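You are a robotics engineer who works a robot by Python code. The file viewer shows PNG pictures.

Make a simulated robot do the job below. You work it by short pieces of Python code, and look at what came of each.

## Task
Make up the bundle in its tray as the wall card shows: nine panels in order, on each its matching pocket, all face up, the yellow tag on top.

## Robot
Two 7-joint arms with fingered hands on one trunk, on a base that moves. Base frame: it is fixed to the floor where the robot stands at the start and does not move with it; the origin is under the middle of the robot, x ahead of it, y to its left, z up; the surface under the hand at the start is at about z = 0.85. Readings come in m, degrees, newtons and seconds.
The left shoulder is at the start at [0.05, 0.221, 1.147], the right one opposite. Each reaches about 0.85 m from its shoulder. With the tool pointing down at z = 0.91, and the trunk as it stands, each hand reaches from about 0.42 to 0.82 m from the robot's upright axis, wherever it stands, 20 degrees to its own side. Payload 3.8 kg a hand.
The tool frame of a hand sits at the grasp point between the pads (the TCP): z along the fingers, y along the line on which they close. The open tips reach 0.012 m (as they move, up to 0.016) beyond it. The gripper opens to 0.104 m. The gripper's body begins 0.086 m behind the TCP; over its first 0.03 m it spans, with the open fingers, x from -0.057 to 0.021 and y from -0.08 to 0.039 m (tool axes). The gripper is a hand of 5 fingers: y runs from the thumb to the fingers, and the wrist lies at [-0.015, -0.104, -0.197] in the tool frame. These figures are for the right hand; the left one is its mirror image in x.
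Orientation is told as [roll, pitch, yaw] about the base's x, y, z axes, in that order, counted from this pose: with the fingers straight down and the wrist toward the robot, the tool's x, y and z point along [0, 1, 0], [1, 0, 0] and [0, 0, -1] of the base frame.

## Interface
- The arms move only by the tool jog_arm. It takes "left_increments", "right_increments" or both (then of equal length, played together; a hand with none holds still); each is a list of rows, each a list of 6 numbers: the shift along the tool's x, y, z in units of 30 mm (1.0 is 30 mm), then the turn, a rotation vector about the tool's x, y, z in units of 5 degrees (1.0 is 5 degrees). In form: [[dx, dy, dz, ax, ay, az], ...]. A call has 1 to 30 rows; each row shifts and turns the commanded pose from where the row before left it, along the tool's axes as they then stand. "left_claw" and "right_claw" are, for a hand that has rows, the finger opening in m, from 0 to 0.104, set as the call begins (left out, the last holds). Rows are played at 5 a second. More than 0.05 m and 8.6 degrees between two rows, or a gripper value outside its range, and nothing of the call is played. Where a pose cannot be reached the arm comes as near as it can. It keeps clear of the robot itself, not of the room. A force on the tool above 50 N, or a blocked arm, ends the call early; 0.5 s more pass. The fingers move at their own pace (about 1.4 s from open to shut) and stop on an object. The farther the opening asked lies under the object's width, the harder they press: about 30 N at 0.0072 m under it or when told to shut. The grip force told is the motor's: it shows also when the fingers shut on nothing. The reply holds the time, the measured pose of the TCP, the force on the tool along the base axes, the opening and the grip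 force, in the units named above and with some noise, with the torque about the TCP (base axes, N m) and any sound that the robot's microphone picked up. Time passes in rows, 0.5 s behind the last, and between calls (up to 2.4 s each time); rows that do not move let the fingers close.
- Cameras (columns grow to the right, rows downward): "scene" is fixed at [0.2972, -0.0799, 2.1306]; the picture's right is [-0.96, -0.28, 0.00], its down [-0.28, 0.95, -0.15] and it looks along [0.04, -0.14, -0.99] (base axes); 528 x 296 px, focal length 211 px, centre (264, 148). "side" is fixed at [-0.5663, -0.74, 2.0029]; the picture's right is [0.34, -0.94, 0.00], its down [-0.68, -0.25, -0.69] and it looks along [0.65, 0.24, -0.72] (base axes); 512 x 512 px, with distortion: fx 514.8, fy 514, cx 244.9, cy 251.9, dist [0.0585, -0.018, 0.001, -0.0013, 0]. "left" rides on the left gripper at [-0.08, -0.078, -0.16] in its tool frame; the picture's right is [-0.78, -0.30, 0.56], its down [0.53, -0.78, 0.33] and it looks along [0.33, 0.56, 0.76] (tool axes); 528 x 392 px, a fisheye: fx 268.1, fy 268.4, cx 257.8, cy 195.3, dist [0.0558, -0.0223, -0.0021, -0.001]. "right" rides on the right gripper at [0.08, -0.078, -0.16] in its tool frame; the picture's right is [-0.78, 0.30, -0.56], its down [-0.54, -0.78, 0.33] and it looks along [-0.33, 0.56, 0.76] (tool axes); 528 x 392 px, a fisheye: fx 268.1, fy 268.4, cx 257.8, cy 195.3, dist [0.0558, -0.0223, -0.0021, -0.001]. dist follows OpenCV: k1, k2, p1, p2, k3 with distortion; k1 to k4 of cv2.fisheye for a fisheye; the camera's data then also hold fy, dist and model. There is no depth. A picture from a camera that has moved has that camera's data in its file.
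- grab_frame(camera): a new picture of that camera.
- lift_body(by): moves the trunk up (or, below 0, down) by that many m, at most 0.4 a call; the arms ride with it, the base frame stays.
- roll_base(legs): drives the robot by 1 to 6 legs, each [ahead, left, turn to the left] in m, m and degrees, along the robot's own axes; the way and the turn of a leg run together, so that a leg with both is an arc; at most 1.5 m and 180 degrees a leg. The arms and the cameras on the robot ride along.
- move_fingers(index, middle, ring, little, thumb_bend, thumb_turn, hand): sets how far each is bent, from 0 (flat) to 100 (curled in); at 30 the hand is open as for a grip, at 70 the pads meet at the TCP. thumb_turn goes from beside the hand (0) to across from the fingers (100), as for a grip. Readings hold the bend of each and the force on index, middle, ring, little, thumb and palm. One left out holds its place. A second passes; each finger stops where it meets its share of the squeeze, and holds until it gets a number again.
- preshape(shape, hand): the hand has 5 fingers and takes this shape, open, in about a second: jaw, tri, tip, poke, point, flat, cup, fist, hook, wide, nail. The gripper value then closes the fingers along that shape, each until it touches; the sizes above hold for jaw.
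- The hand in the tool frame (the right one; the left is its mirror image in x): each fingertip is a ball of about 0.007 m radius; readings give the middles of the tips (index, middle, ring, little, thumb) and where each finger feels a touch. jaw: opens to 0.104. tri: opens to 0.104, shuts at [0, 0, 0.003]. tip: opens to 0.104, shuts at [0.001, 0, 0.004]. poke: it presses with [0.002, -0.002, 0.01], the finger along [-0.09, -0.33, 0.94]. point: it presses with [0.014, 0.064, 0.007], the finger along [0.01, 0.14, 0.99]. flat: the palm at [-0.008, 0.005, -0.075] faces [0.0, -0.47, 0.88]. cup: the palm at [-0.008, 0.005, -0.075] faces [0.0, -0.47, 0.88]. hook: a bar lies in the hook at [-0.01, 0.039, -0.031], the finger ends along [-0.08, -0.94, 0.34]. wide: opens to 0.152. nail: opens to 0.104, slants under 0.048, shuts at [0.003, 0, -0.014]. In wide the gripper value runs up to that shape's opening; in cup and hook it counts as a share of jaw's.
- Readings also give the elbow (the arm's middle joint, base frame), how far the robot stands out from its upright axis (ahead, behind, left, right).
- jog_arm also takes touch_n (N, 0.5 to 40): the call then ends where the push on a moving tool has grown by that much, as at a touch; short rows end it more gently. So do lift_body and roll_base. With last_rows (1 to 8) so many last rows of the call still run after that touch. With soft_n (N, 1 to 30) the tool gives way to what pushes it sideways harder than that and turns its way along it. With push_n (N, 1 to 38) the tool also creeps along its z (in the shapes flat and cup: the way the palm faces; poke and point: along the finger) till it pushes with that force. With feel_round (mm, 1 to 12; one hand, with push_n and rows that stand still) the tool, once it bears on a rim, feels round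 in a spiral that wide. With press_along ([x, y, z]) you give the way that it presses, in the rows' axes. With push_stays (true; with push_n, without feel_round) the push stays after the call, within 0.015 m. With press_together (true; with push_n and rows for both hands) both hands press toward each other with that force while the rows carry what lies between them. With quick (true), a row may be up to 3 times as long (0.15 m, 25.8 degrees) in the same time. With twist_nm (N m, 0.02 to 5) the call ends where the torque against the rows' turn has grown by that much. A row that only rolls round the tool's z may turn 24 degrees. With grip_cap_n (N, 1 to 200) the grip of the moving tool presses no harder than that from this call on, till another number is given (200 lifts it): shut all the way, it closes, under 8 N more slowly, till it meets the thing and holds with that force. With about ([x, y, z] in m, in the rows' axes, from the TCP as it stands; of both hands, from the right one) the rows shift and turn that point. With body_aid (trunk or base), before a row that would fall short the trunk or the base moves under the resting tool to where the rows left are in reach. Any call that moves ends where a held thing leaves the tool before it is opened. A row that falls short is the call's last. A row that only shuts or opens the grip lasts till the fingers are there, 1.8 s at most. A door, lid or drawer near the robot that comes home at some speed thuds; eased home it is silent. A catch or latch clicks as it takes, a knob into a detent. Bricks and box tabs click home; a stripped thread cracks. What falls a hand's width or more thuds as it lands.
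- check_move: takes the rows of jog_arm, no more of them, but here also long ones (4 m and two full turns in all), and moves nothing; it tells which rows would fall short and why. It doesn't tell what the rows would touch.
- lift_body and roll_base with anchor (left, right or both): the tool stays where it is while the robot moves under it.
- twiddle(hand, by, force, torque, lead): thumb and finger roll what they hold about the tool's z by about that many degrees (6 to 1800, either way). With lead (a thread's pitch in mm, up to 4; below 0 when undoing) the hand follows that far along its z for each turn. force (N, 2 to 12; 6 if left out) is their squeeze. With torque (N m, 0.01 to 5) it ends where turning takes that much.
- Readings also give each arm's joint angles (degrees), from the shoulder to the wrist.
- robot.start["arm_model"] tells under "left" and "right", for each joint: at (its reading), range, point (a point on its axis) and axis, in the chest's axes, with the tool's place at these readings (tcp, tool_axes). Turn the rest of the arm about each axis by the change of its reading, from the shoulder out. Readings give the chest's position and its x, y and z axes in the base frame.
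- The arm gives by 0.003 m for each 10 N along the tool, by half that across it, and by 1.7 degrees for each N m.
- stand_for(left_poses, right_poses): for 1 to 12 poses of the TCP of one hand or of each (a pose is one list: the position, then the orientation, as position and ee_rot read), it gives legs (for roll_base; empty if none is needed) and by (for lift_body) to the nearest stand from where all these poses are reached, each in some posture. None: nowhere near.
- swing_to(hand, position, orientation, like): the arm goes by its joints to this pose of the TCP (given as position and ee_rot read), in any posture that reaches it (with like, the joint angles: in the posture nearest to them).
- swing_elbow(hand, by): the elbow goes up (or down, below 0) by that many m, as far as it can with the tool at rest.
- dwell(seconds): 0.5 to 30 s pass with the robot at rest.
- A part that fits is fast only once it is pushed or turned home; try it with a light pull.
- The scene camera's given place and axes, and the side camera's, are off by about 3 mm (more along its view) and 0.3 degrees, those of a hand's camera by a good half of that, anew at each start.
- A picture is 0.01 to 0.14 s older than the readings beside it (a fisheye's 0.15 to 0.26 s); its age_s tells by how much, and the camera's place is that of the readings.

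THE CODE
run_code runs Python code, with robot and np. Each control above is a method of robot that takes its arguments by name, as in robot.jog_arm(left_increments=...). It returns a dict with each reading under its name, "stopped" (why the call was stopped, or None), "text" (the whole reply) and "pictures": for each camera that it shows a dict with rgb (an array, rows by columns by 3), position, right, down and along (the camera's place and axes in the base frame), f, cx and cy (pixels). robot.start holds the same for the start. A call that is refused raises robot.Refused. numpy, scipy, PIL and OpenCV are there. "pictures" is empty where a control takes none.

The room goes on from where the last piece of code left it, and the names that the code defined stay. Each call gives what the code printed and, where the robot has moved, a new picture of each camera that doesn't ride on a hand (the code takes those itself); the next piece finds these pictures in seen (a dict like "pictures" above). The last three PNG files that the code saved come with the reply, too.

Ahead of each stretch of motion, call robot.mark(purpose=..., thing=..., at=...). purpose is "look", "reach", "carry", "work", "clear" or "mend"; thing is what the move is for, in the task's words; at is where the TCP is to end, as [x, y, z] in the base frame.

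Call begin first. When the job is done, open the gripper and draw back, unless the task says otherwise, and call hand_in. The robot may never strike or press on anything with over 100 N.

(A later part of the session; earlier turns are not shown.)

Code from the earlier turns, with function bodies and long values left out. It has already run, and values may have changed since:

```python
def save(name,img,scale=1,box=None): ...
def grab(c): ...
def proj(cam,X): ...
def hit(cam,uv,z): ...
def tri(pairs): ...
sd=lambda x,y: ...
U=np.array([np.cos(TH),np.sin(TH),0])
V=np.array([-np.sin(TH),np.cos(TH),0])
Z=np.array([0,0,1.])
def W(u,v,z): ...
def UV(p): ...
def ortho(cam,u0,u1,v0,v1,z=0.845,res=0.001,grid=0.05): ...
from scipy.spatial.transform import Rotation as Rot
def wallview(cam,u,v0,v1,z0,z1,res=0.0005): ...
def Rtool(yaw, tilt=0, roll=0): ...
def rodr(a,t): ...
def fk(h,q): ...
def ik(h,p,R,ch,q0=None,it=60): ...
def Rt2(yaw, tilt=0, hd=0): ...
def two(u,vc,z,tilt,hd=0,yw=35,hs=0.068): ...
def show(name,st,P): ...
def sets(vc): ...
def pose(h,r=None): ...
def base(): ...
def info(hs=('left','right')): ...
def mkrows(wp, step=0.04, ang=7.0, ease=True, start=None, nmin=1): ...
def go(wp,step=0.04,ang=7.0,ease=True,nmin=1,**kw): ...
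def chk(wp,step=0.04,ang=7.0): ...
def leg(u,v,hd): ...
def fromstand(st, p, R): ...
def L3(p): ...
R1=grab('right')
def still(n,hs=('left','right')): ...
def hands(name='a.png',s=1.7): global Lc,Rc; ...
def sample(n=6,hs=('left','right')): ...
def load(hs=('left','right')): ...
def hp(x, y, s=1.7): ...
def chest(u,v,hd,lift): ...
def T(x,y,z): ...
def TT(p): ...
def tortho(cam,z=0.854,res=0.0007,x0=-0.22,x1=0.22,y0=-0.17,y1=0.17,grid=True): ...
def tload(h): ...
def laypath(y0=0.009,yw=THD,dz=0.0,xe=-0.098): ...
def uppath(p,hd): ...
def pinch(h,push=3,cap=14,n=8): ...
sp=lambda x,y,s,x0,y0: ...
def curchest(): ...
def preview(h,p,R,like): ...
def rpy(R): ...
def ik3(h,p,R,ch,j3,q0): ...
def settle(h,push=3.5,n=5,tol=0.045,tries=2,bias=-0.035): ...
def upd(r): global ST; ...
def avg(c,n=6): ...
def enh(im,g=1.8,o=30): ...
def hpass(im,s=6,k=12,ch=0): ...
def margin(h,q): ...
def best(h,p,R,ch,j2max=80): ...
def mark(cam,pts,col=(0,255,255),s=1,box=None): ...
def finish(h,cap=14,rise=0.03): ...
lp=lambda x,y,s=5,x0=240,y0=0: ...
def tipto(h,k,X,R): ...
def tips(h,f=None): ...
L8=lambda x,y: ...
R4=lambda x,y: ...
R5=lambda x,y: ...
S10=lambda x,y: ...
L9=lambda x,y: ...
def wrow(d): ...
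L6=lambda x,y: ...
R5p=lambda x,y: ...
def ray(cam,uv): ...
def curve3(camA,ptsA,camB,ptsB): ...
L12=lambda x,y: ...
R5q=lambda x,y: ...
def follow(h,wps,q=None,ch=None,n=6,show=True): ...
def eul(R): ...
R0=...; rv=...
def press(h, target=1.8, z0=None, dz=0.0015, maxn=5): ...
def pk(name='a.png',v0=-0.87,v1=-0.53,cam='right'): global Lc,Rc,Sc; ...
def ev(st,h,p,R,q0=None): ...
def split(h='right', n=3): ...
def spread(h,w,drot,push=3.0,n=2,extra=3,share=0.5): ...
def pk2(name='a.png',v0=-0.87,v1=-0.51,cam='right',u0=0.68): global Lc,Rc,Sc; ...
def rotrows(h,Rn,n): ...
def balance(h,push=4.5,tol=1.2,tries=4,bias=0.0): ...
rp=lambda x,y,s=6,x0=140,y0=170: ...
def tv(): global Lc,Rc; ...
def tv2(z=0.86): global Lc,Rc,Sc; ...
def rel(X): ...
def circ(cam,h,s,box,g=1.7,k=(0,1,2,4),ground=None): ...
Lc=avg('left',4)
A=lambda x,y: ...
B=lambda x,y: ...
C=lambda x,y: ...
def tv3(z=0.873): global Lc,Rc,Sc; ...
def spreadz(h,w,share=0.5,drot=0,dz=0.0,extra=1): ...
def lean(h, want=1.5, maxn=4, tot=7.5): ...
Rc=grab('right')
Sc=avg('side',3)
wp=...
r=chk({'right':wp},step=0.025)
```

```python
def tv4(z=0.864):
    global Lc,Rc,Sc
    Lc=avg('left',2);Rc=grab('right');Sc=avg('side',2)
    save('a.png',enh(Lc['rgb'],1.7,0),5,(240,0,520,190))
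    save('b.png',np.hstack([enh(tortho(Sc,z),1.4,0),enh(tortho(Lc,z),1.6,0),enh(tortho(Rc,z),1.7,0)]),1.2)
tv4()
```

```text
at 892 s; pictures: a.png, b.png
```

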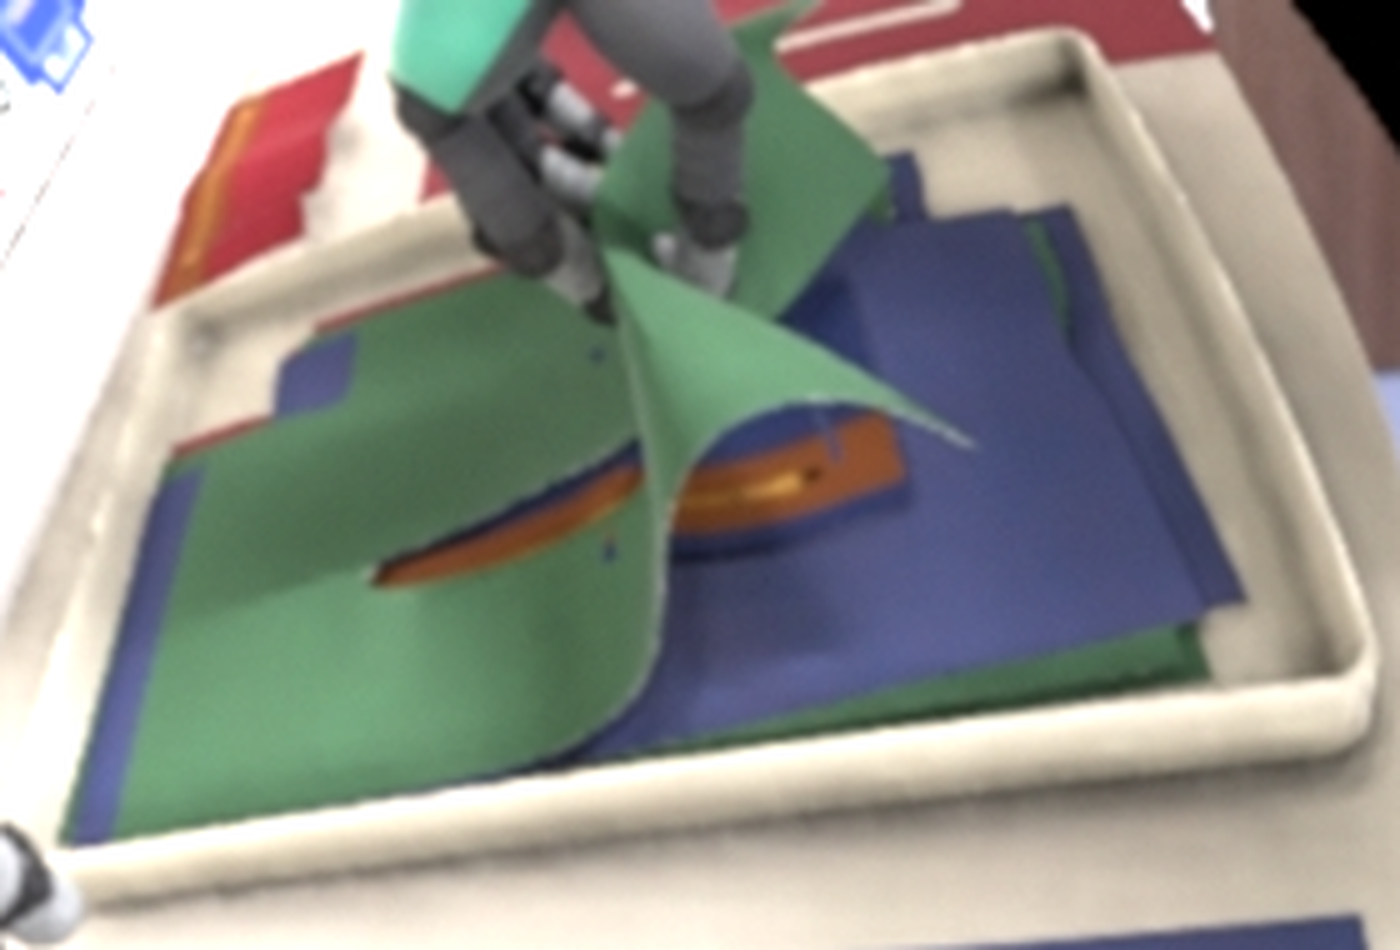

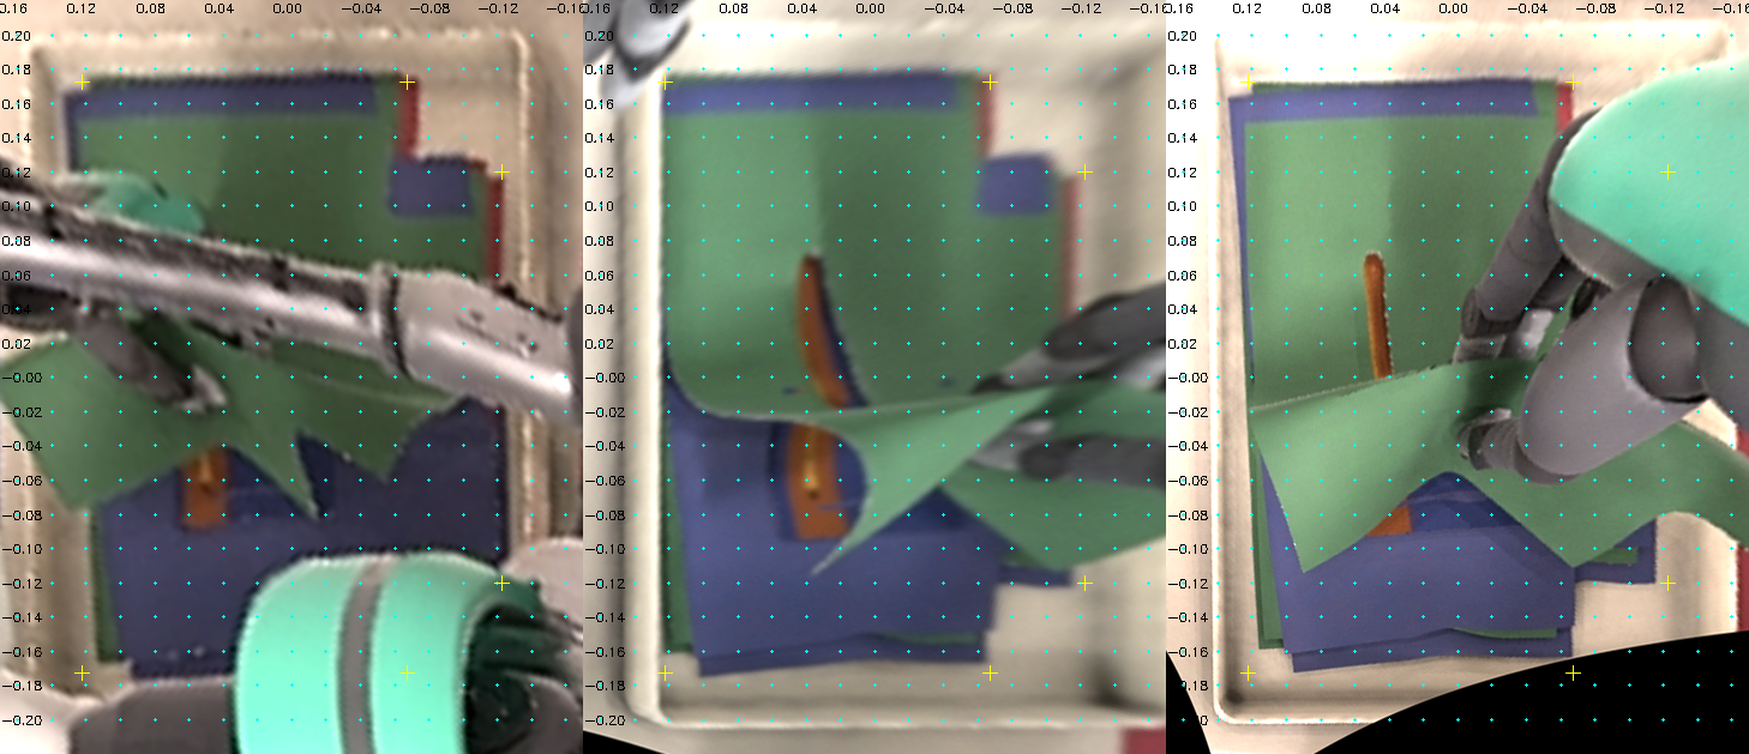

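```python
go({'right':[(T(-0.050,0.016,0.902),Rtool(4.2,-4,0)),(T(-0.047,0.016,0.886),Rtool(4.2,0.5,0))]},step=0.012)
press('right',2.2,z0=0.877);split('right')
tv4()
```

```text
press z 0.8778 F 0.31 tx 0.000
  press z 0.8751 F 0.71 tx -0.003
  press z 0.8742 F 1.53 tx 0.013
  F 1.53 tx 0.013 thumb 2.06 fingers -0.53 Fuv [-0.27 -0.34] w 0.0071 tips [[np.float64(0.5416), np.float64(-0.1538), np.float64(0.8711)], [np.float64(0.538), np.float64(-0.1708), np.float64(0.8739)], [np.float64(0.5278), np.float64(-0.1435), np.float64(0.874)]]
at 900 s; pictures: scene, side, a.png, b.png
```

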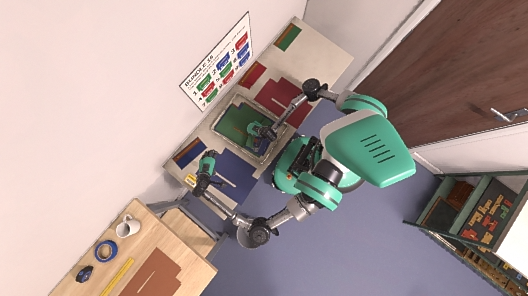

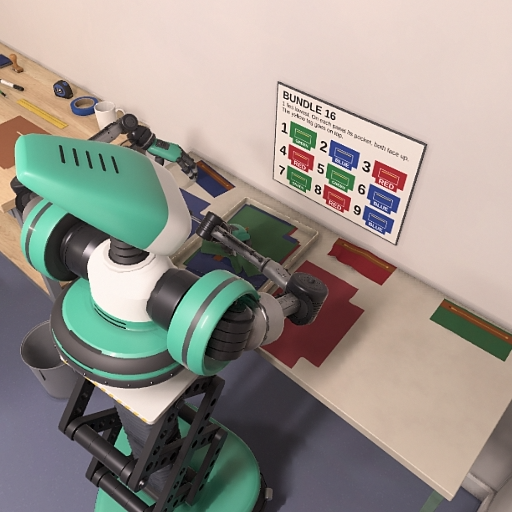

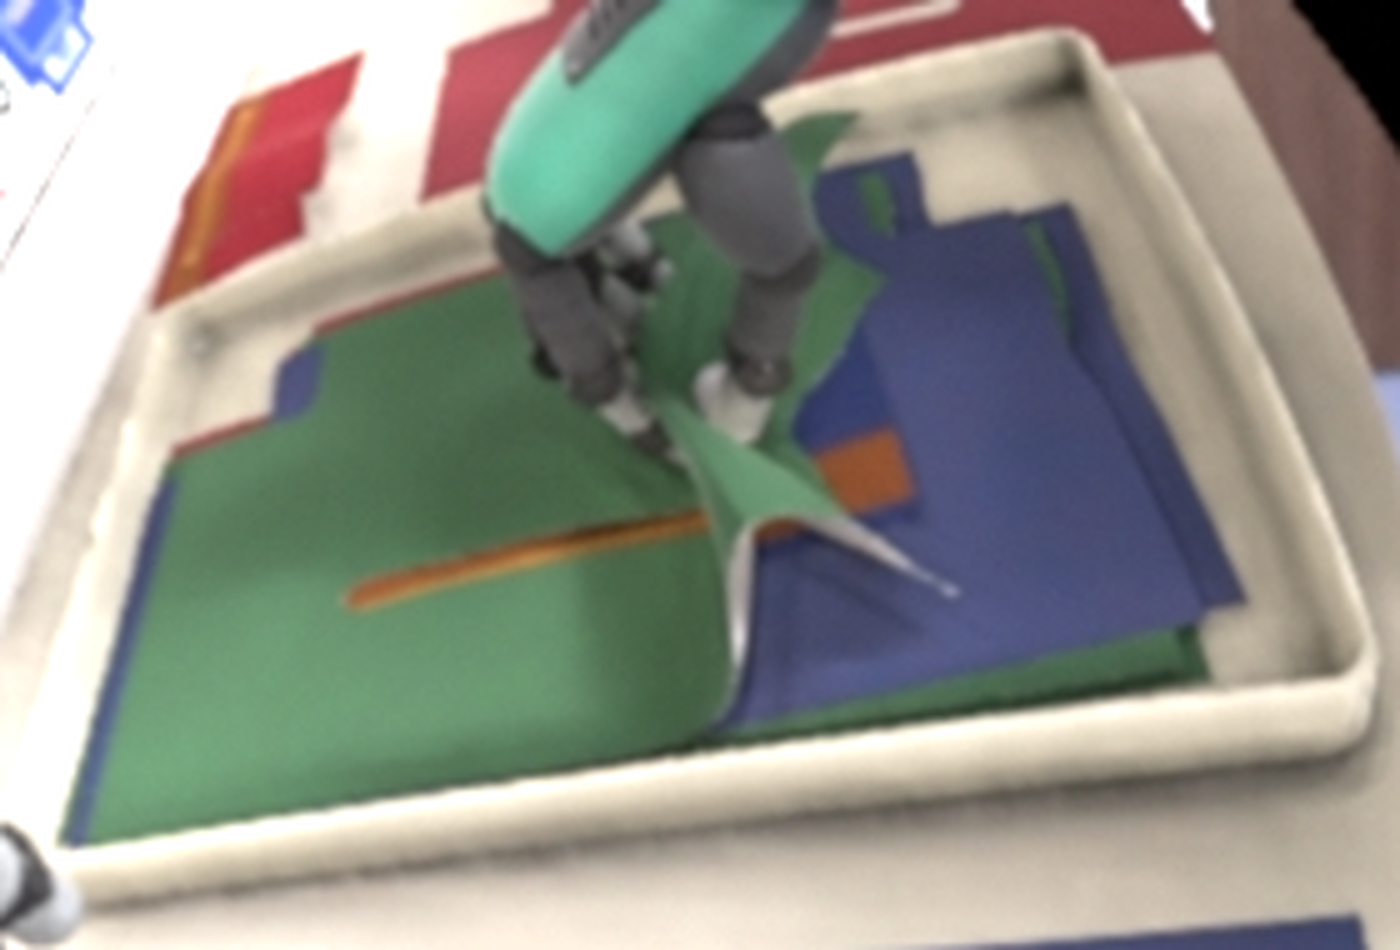

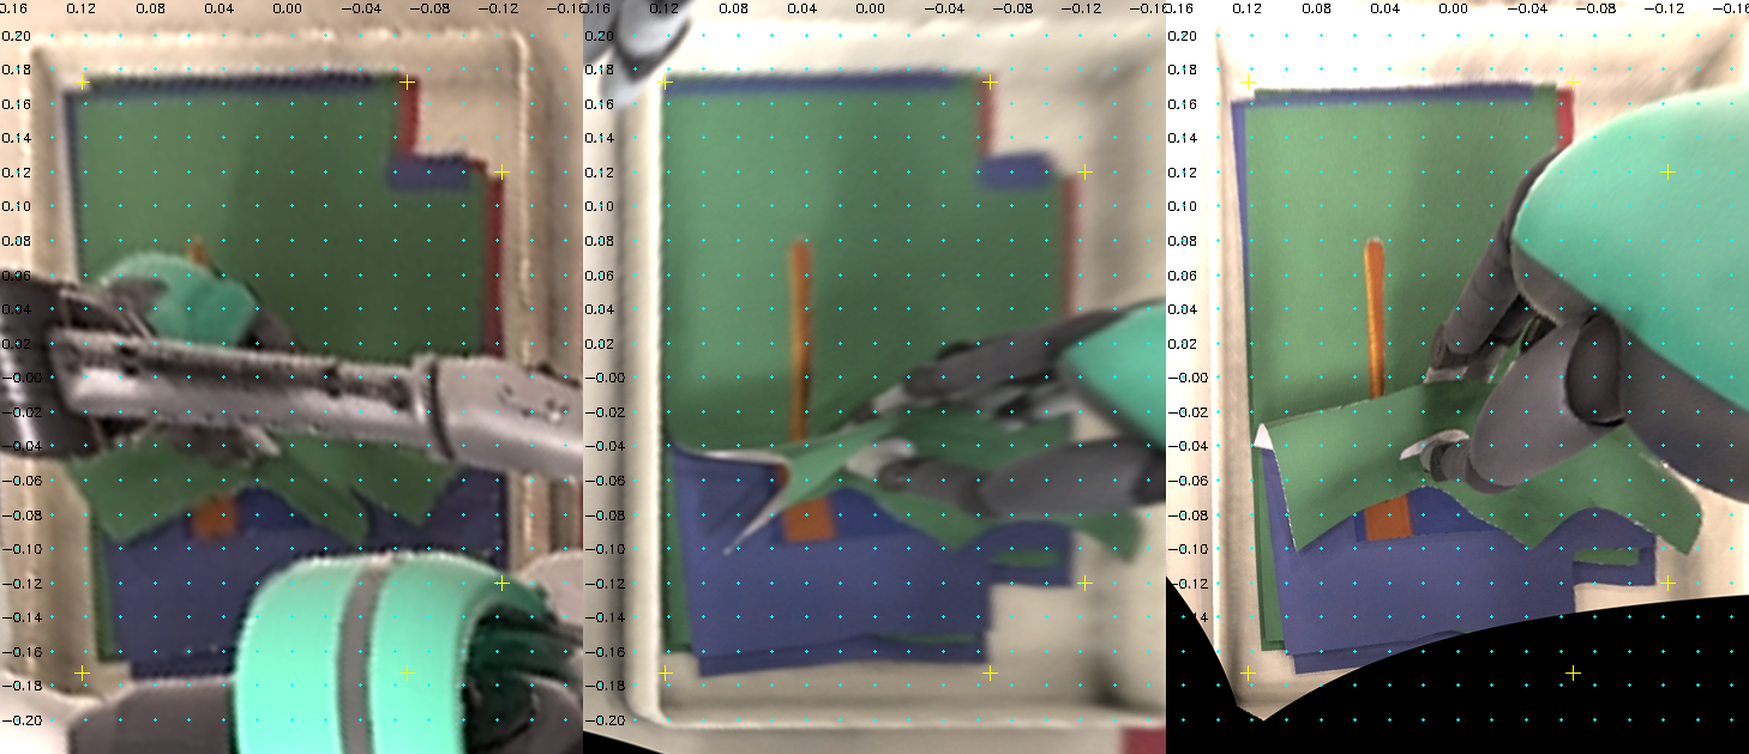

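```python
p,R=pose('right');d=R[:,1].copy();d[2]=0;d=R.T@d/np.linalg.norm(d)*(-0.041)/6/0.03
rows=[[d[0],d[1],d[2],-0.055,0,0]]*6+[[0]*6]*2
upd(robot.jog_arm(right_increments=rows,right_claw=0.098,push_n=2.2));split('right');info(['right'])
```

```text
F 2.96 tx -0.031 thumb 1.22 fingers 1.74 Fuv [0.29 0.22] w 0.0928 tips [[np.float64(0.5456), np.float64(-0.1548), np.float64(0.8711)], [np.float64(0.5406), np.float64(-0.1713), np.float64(0.8747)], [np.float64(0.4415), np.float64(-0.151), np.float64(0.8664)]]
t 903.9 base [ 0.088 -0.272  6.6  ] chest [-0.0291, -0.2863, 1.2144] [0.9597, -0.2699, -0.0785]
right uvz [ 0.4913 -0.1474  0.8728] rot [-0.1 -2.5  4.3] F [1.1, 0.7, 3.5] w 0.0928 g 0.9 ff [0.0, 0.0, 0.0, 0.0, 0.0, 0.0] q [ 62  13 -86 106  18 -95  89] el [ 0.39 -0.5   1.05]
at 904 s; pictures: scene, side
```

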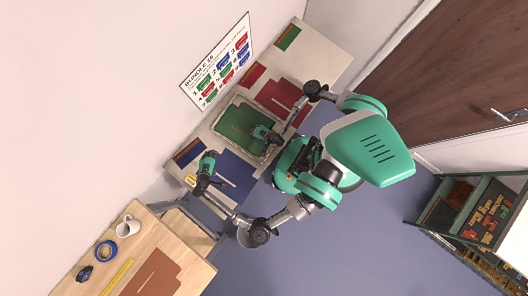

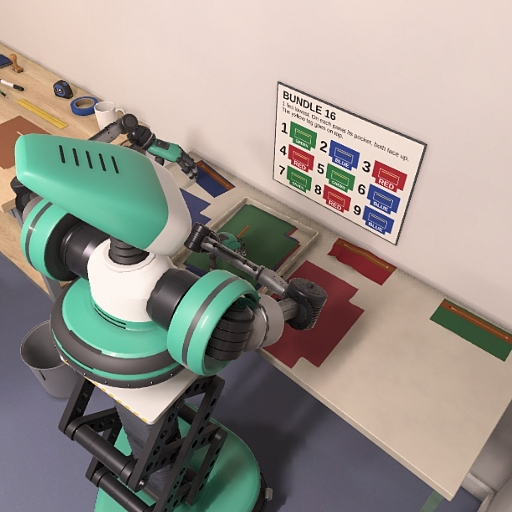

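```python
tv4()
Tc=avg('scene',4)
save('c.png',np.vstack([enh(ortho(c,0.68,0.85,-0.95,-0.30,0.853,0.0005,0.02),1.3,0) for c in (Sc,Tc)]))
```

```text
at 909 s; pictures: a.png, b.png, c.png
```

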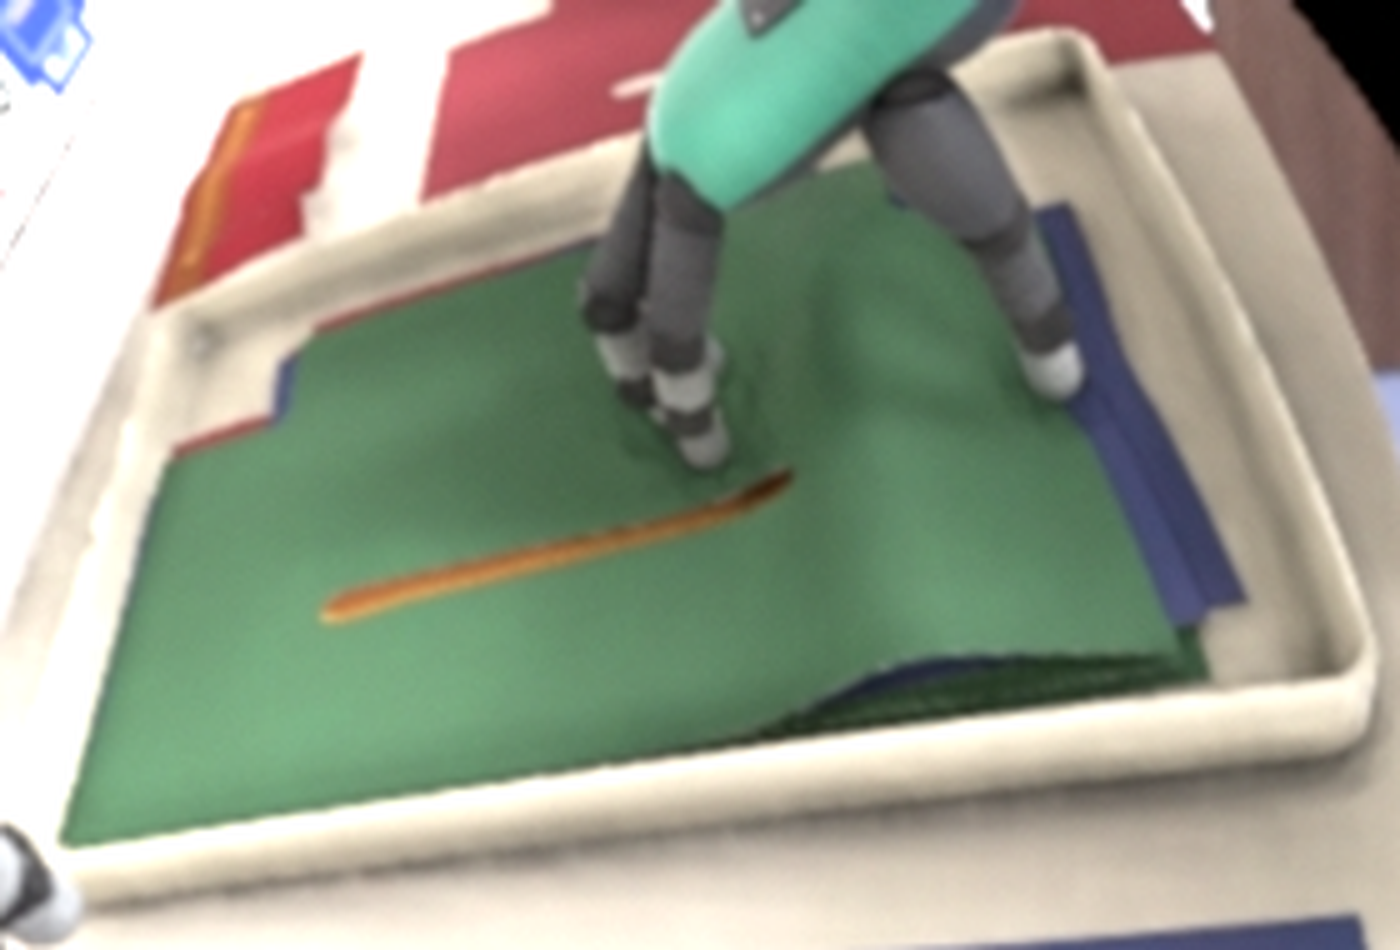

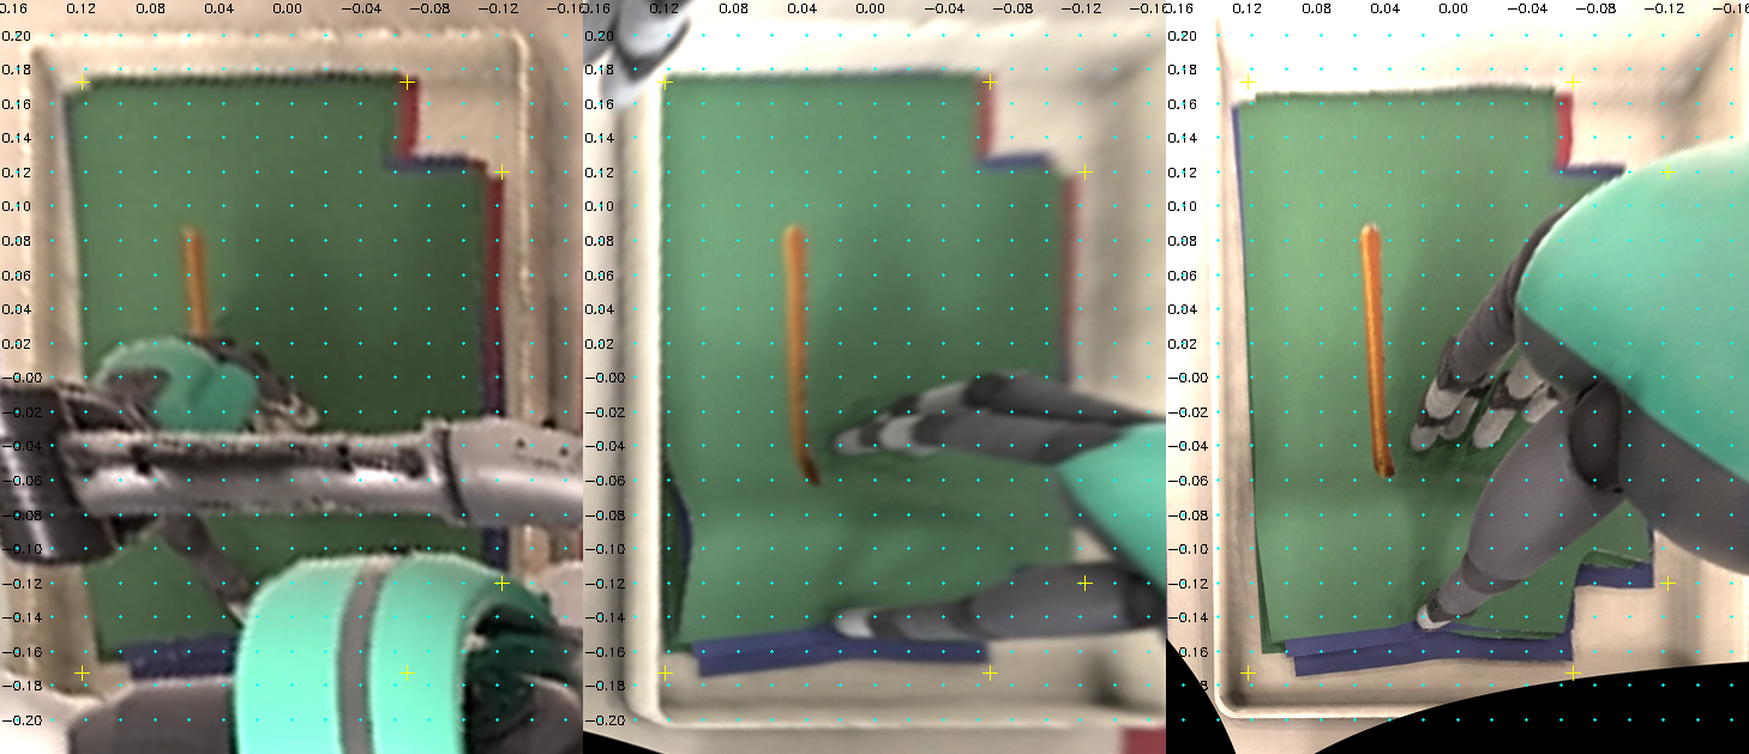

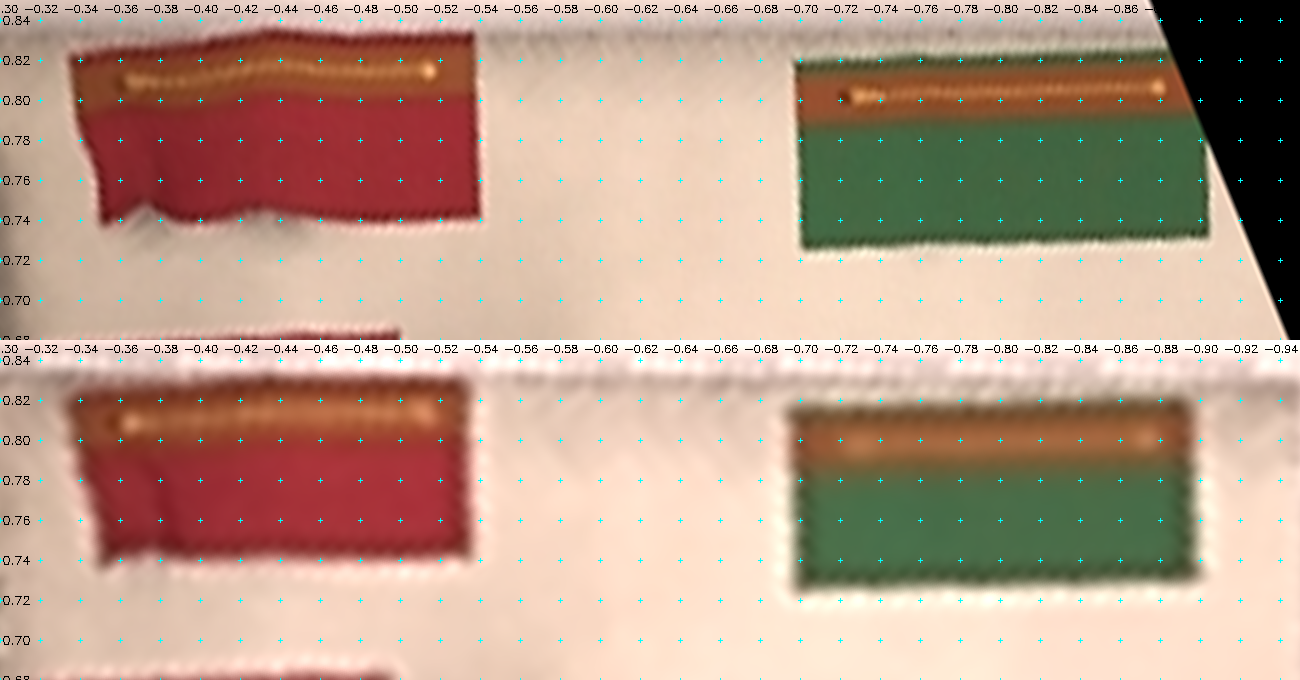

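```python
Rp=Rtool(-86.5,1.4,11)
p1=W(0.772,-0.7225,0.8585)-Rp@np.array([0,-0.0517,0.0025]);print(UV(p1))
robot.mark(purpose='reach',thing='green pocket',at=[float(x) for x in p1])
p,R=pose('right')
wp=[(p+0.045*Z,R),(W(0.60,-0.32,0.975),Rtool(-15,4,1)),(W(0.69,-0.56,0.965),Rtool(-55,3,6)),(p1+0.05*Z-0.012*U+0.02*V,Rtool(-83,1.6,11)),(p1+0.008*Z,Rp)]
r=chk({'right':wp})
if 'every row is in reach' in r['text']:
    go({'right':wp},right_claw=0.088);info(['right']);print(tips('right'))
```

```text
[ 0.77467547 -0.77405744  0.86221648]
every row is in reach
right fingertips at the last pose, as now bent (base frame): [[0.414, -1.056, 0.864], [0.396, -1.057, 0.862], [0.383, -1.044, 0.862], [0.365, -1.039, 0.874], [0.441, -0.957, 0.862]]
STOPPED: stopped in row 3 (right hand): the held thing left the tool; the commanded pose is now the measured one
t 910.0 base [ 0.088 -0.272  6.6  ] chest [-0.0288, -0.2864, 1.2144] [0.9597, -0.2699, -0.0788]
right uvz [ 0.4916 -0.1463  0.8863] rot [-0.1 -2.5  4.2] F [-0.2, 0.1, -0.1] w 0.0853 g 0.1 ff [0.0, 0.1, 0.0, 0.0, 0.0, 0.0] q [ 62  12 -84 107  19 -97  88] el [ 0.39 -0.5   1.06]
[array([ 0.5405, -0.1364,  0.8843]), array([ 0.5426, -0.1536,  0.8845]), array([ 0.5447, -0.1694,  0.8886]), array([ 0.544 , -0.1846,  0.9037]), array([ 0.4412, -0.1498,  0.8814])]
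at 910 s; pictures: scene, side
```

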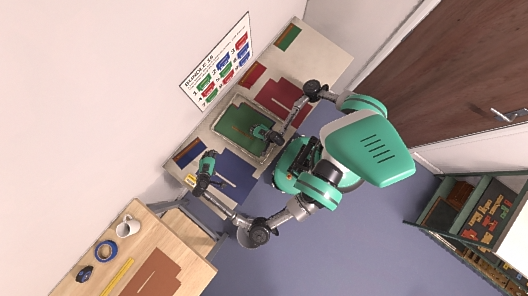

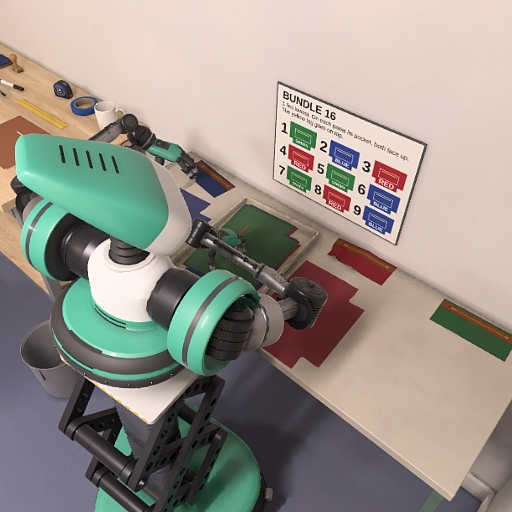

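```python
pk2('a.png',-0.95,-0.60);Lc=avg('left',2)
save('b.png',np.hstack([enh(tortho(Sc,0.875),1.4,0),enh(tortho(Lc,0.875),1.6,0)]),1.2)
```

```text
at 914 s; pictures: a.png, b.png
```

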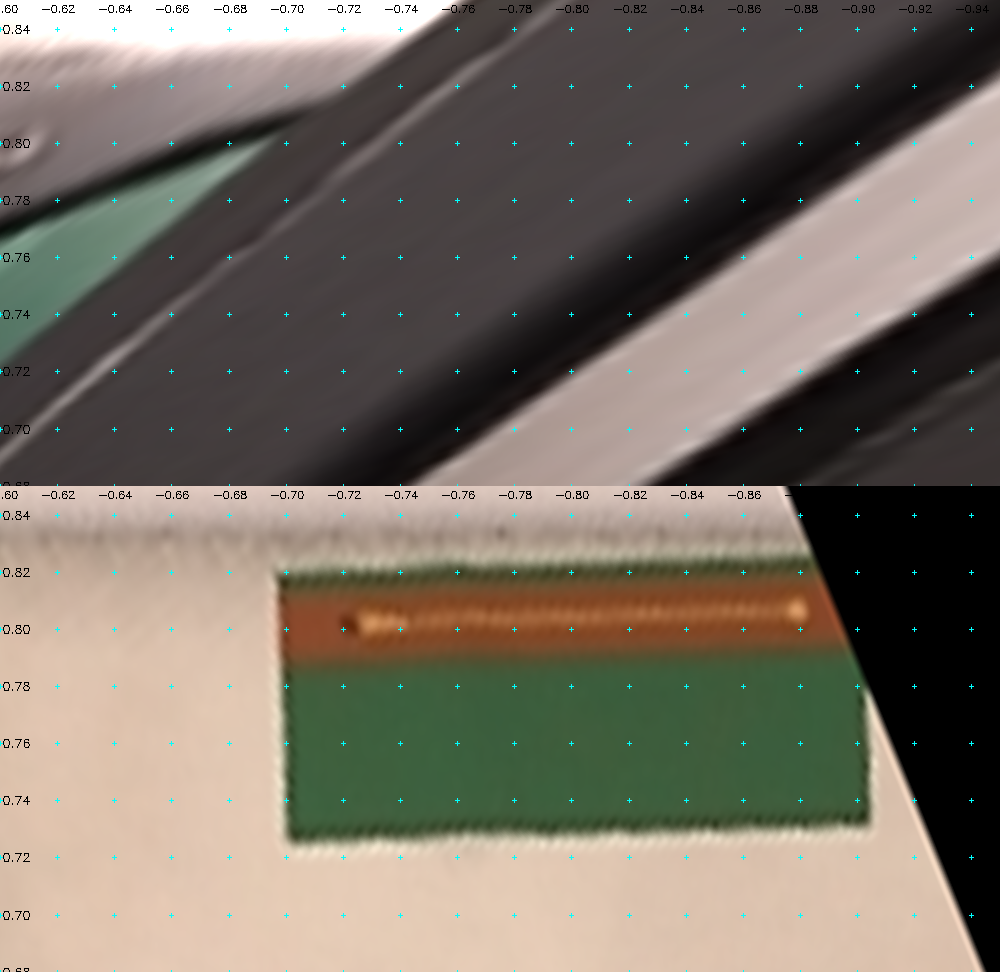

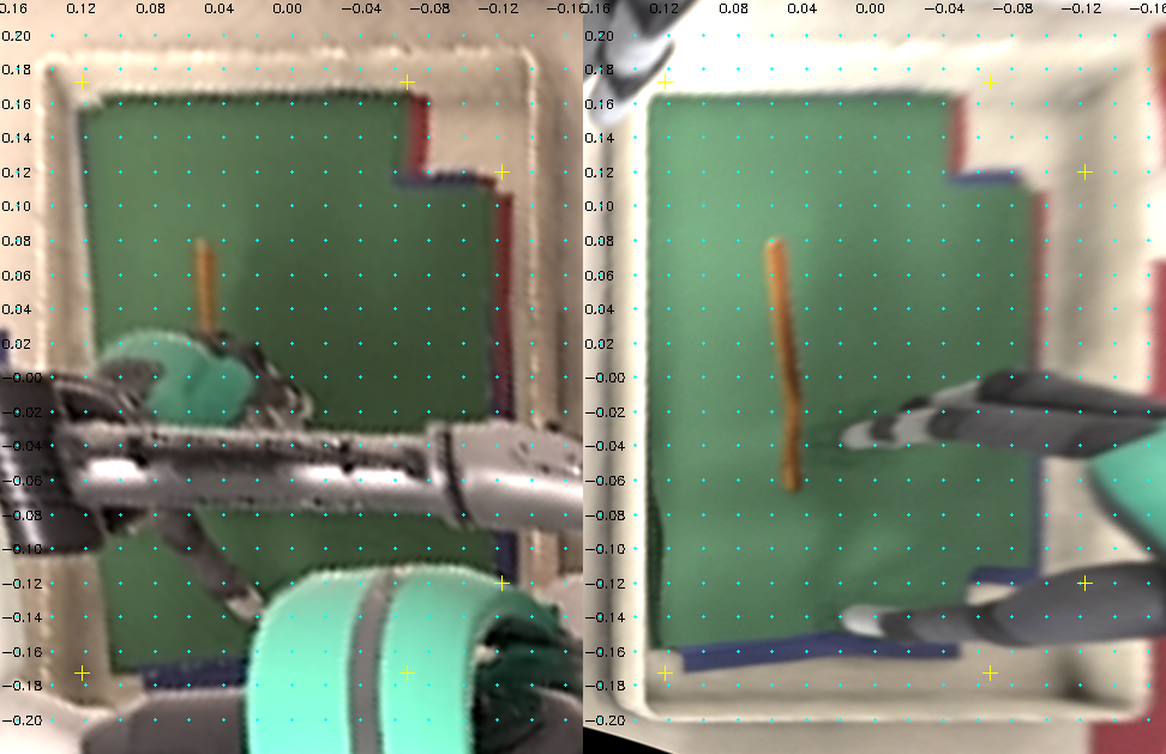

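```python
print(UV(pose('right')[0]), UV(p1))
```

```text
[ 0.49161811 -0.1462911   0.8863    ] [ 0.77467547 -0.77405744  0.86221648]
at 914 s; pictures: none, as the robot has not moved
```

```python
R=pose('right')[1]
wp=[(pose('right')[0]+0.035*Z,R),(W(0.60,-0.32,0.975),Rtool(-15,4,1)),(W(0.69,-0.56,0.965),Rtool(-55,3,6)),(p1+0.05*Z-0.012*U+0.02*V,Rtool(-83,1.6,11)),(p1+0.008*Z,Rp)]
robot.mark(purpose="reach",thing="green pocket for panel 7",at=list(map(float,p1)))
r=go({'right':wp},right_claw=0.088)
print(r['stopped']); info(); hands('a.png')
```

```text
None
t 919.0 base [ 0.088 -0.272  6.6  ] chest [-0.029, -0.2863, 1.2148] [0.9597, -0.27, -0.0784]
left uvz [0.571  0.1286 0.9881] rot [  0.   -8.2 -53.6] F [0.7, -0.5, -0.2] w 0.0967 g 0.1 ff [0.1, 0.0, 0.0, 0.0, 0.0, 0.0] q [ 50  66 -38  82 109 -71 -57] el [0.18 0.22 1.14]
right uvz [ 0.7753 -0.7745  0.87  ] rot [ 11.   -1.2 -86.5] F [0.0, -0.3, -0.6] w 0.0871 g 0.1 ff [0.0, 0.1, 0.0, 0.1, 0.0, 0.0] q [ 70  36 -56  28  25 -69  96] el [ 0.4  -0.62  1.12]
at 919 s; pictures: scene, side, a.png
```

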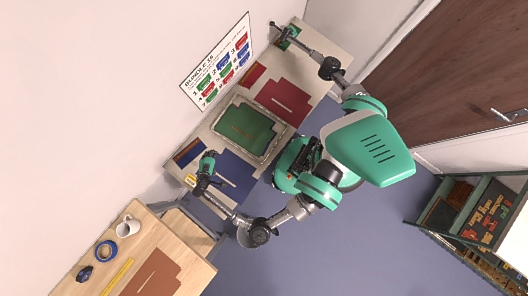

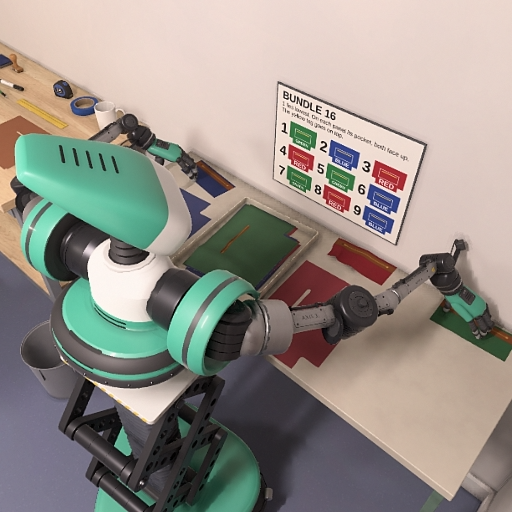

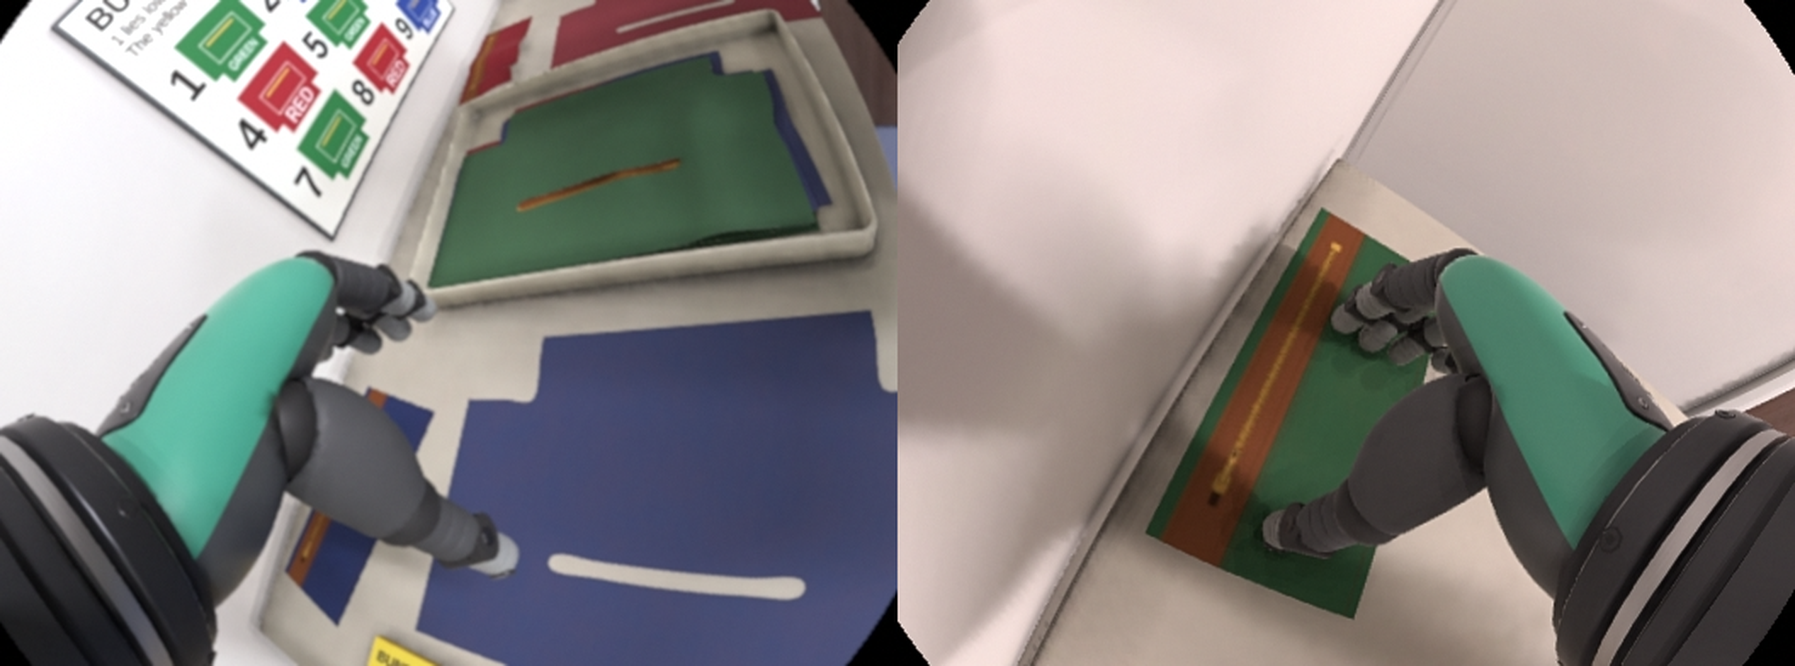

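```python
r=press('right',3.5,z0=0.862)
info(('right',)); print(split('right')); print(tips('right') if callable(tips) else None)
```

```text
press z 0.8625 F 2.47 tx -0.118
t 922.7 base [ 0.088 -0.272  6.6  ] chest [-0.0293, -0.286, 1.2148] [0.9597, -0.2699, -0.078]
right uvz [ 0.7741 -0.7742  0.8625] rot [ 11.   -1.7 -86.5] F [-0.1, -0.2, 3.3] w 0.0869 g 0.1 ff [0.0, 0.5, 0.0, 0.0, 0.0, 0.0] q [ 70  35 -57  26  25 -68  96] el [ 0.4  -0.61  1.12]
  F 2.57 tx -0.118 thumb 0.11 fingers 2.46 Fuv [0.31 0.38] w 0.0869 tips [[np.float64(0.7674), np.float64(-0.8252), np.float64(0.8584)], [np.float64(0.7509), np.float64(-0.8271), np.float64(0.8589)], [np.float64(0.7718), np.float64(-0.7223), np.float64(0.8581)]]
(np.float64(0.11299047146648164), np.float64(2.457009528533518))
[array([ 0.7836, -0.8249,  0.8613]), array([ 0.7674, -0.8252,  0.8584]), array([ 0.7509, -0.8271,  0.8589]), array([ 0.733 , -0.8267,  0.8709]), array([ 0.7718, -0.7223,  0.8581])]
at 923 s; pictures: scene, side
```

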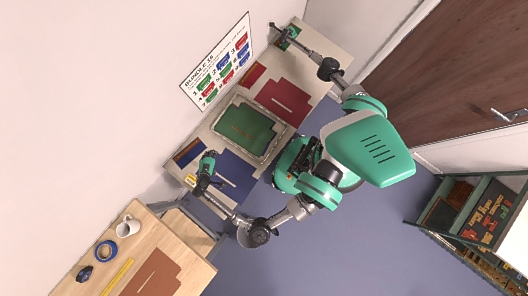

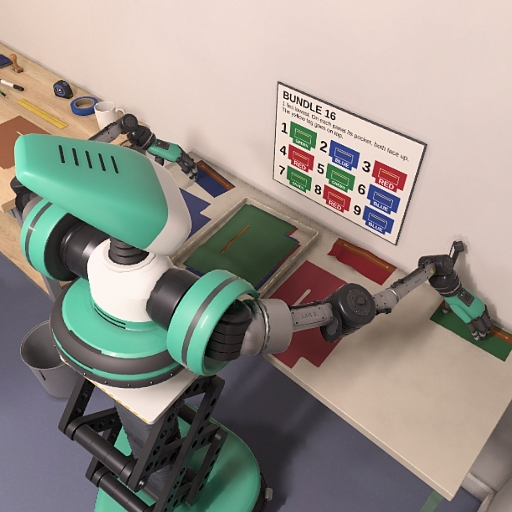

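```python
p,R=pose('right')
r=go({'right':[(p-0.0012*Z,Rtool(-86.5,1.35,11))]})
print(split('right')); info(('right',))
```

```text
F 5.60 tx -0.251 thumb 0.31 fingers 5.29 Fuv [1.24 0.94] w 0.0881 tips [[np.float64(0.7674), np.float64(-0.8249), np.float64(0.8586)], [np.float64(0.7509), np.float64(-0.8268), np.float64(0.859)], [np.float64(0.7714), np.float64(-0.7216), np.float64(0.8586)]]
(np.float64(0.3076638572758109), np.float64(5.292336142724189))
t 925.4 base [ 0.088 -0.272  6.6  ] chest [-0.0293, -0.2856, 1.2144] [0.9598, -0.2699, -0.0776]
right uvz [ 0.7741 -0.7739  0.863 ] rot [ 11.1  -1.3 -86.5] F [1.5, 0.4, 5.6] w 0.0881 g 0.2 ff [0.0, 1.0, 0.0, 0.1, 0.0, 0.1] q [ 70  34 -56  25  25 -67  96] el [ 0.4  -0.61  1.12]
at 925 s; pictures: scene, side
```

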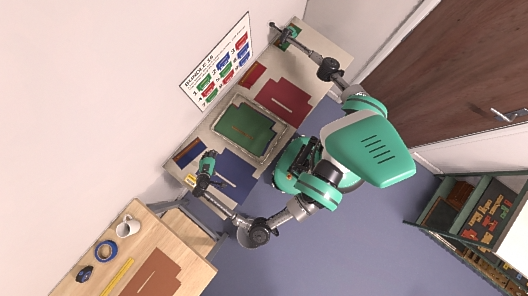

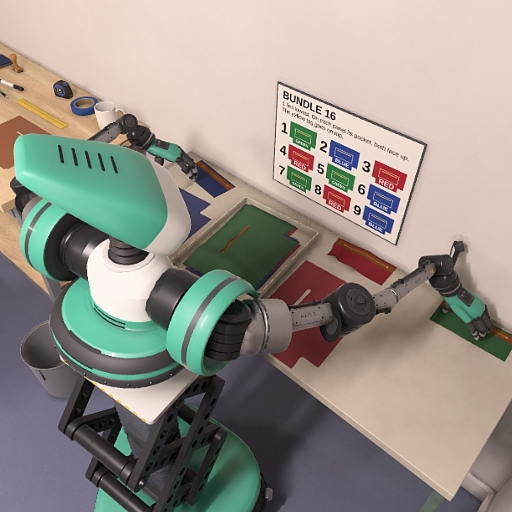

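```python
for t in (1.0,2.0):
    R=Rtool(-86.5,t,11)
    print(t,(R@np.array([0,-0.052,0.002]))[2],(R@np.array([-0.011,0.051,0.004]))[2])
import dis
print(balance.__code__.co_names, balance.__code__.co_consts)
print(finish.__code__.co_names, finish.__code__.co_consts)
```

```text
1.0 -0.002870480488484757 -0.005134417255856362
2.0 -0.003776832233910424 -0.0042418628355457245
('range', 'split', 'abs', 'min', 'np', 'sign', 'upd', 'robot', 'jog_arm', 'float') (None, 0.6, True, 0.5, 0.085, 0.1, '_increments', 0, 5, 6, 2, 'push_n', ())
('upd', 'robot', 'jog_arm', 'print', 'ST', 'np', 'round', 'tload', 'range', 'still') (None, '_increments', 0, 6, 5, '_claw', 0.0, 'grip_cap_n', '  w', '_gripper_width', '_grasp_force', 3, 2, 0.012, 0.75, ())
at 925 s; pictures: none, as the robot has not moved
```

```python
upd()
r=robot.jog_arm(right_increments=[[0,0,0,0,0,0]]) if False else None
R0=Rtool(-86.5,1.35,11); R1=Rtool(-86.5,1.85,11)
from scipy.spatial.transform import Rotation as Rot
rv=Rot.from_matrix(R0.T@R1).as_rotvec(degrees=True)/5
print(rv)
r=robot.jog_arm(right_increments=[[0,0,0,*map(float,rv)],[0]*6])
upd(r) if False else None
print(split('right')); info(('right',))
```

```text
Traceback (most recent call last):
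  File "code358", line 2, in <module>
    upd()
    ~~~^^
TypeError: upd() missing 1 required positional argument: 'r'
at 925 s; pictures: none, as the robot has not moved
```

```python
R0=Rtool(-86.5,1.35,11); R1=Rtool(-86.5,1.85,11)
from scipy.spatial.transform import Rotation as Rot
rv=Rot.from_matrix(R0.T@R1).as_rotvec(degrees=True)/5
print(rv)
r=upd(robot.jog_arm(right_increments=[[0,0,0,*map(float,rv)]]))
print(split('right')); info(('right',))
```

```text
[-9.81627183e-02 -2.88552031e-16 -1.90808995e-02]
  F 4.90 tx -0.164 thumb 0.81 fingers 4.09 Fuv [0.37 0.15] w 0.0872 tips [[np.float64(0.7675), np.float64(-0.8251), np.float64(0.8587)], [np.float64(0.751), np.float64(-0.827), np.float64(0.8591)], [np.float64(0.7717), np.float64(-0.723), np.float64(0.8578)]]
(np.float64(0.8142316482656298), np.float64(4.08576835173437))
t 928.0 base [ 0.088 -0.272  6.6  ] chest [-0.0293, -0.2858, 1.2144] [0.9597, -0.27, -0.0776]
right uvz [ 0.7741 -0.774   0.8625] rot [ 11.1  -2.  -86.4] F [0.4, 0.0, 4.9] w 0.0872 g 0.0 ff [0.0, 0.9, 0.0, 0.1, 0.0, 0.0] q [ 70  34 -57  26  24 -67  96] el [ 0.4  -0.61  1.12]
at 928 s; pictures: scene, side
```

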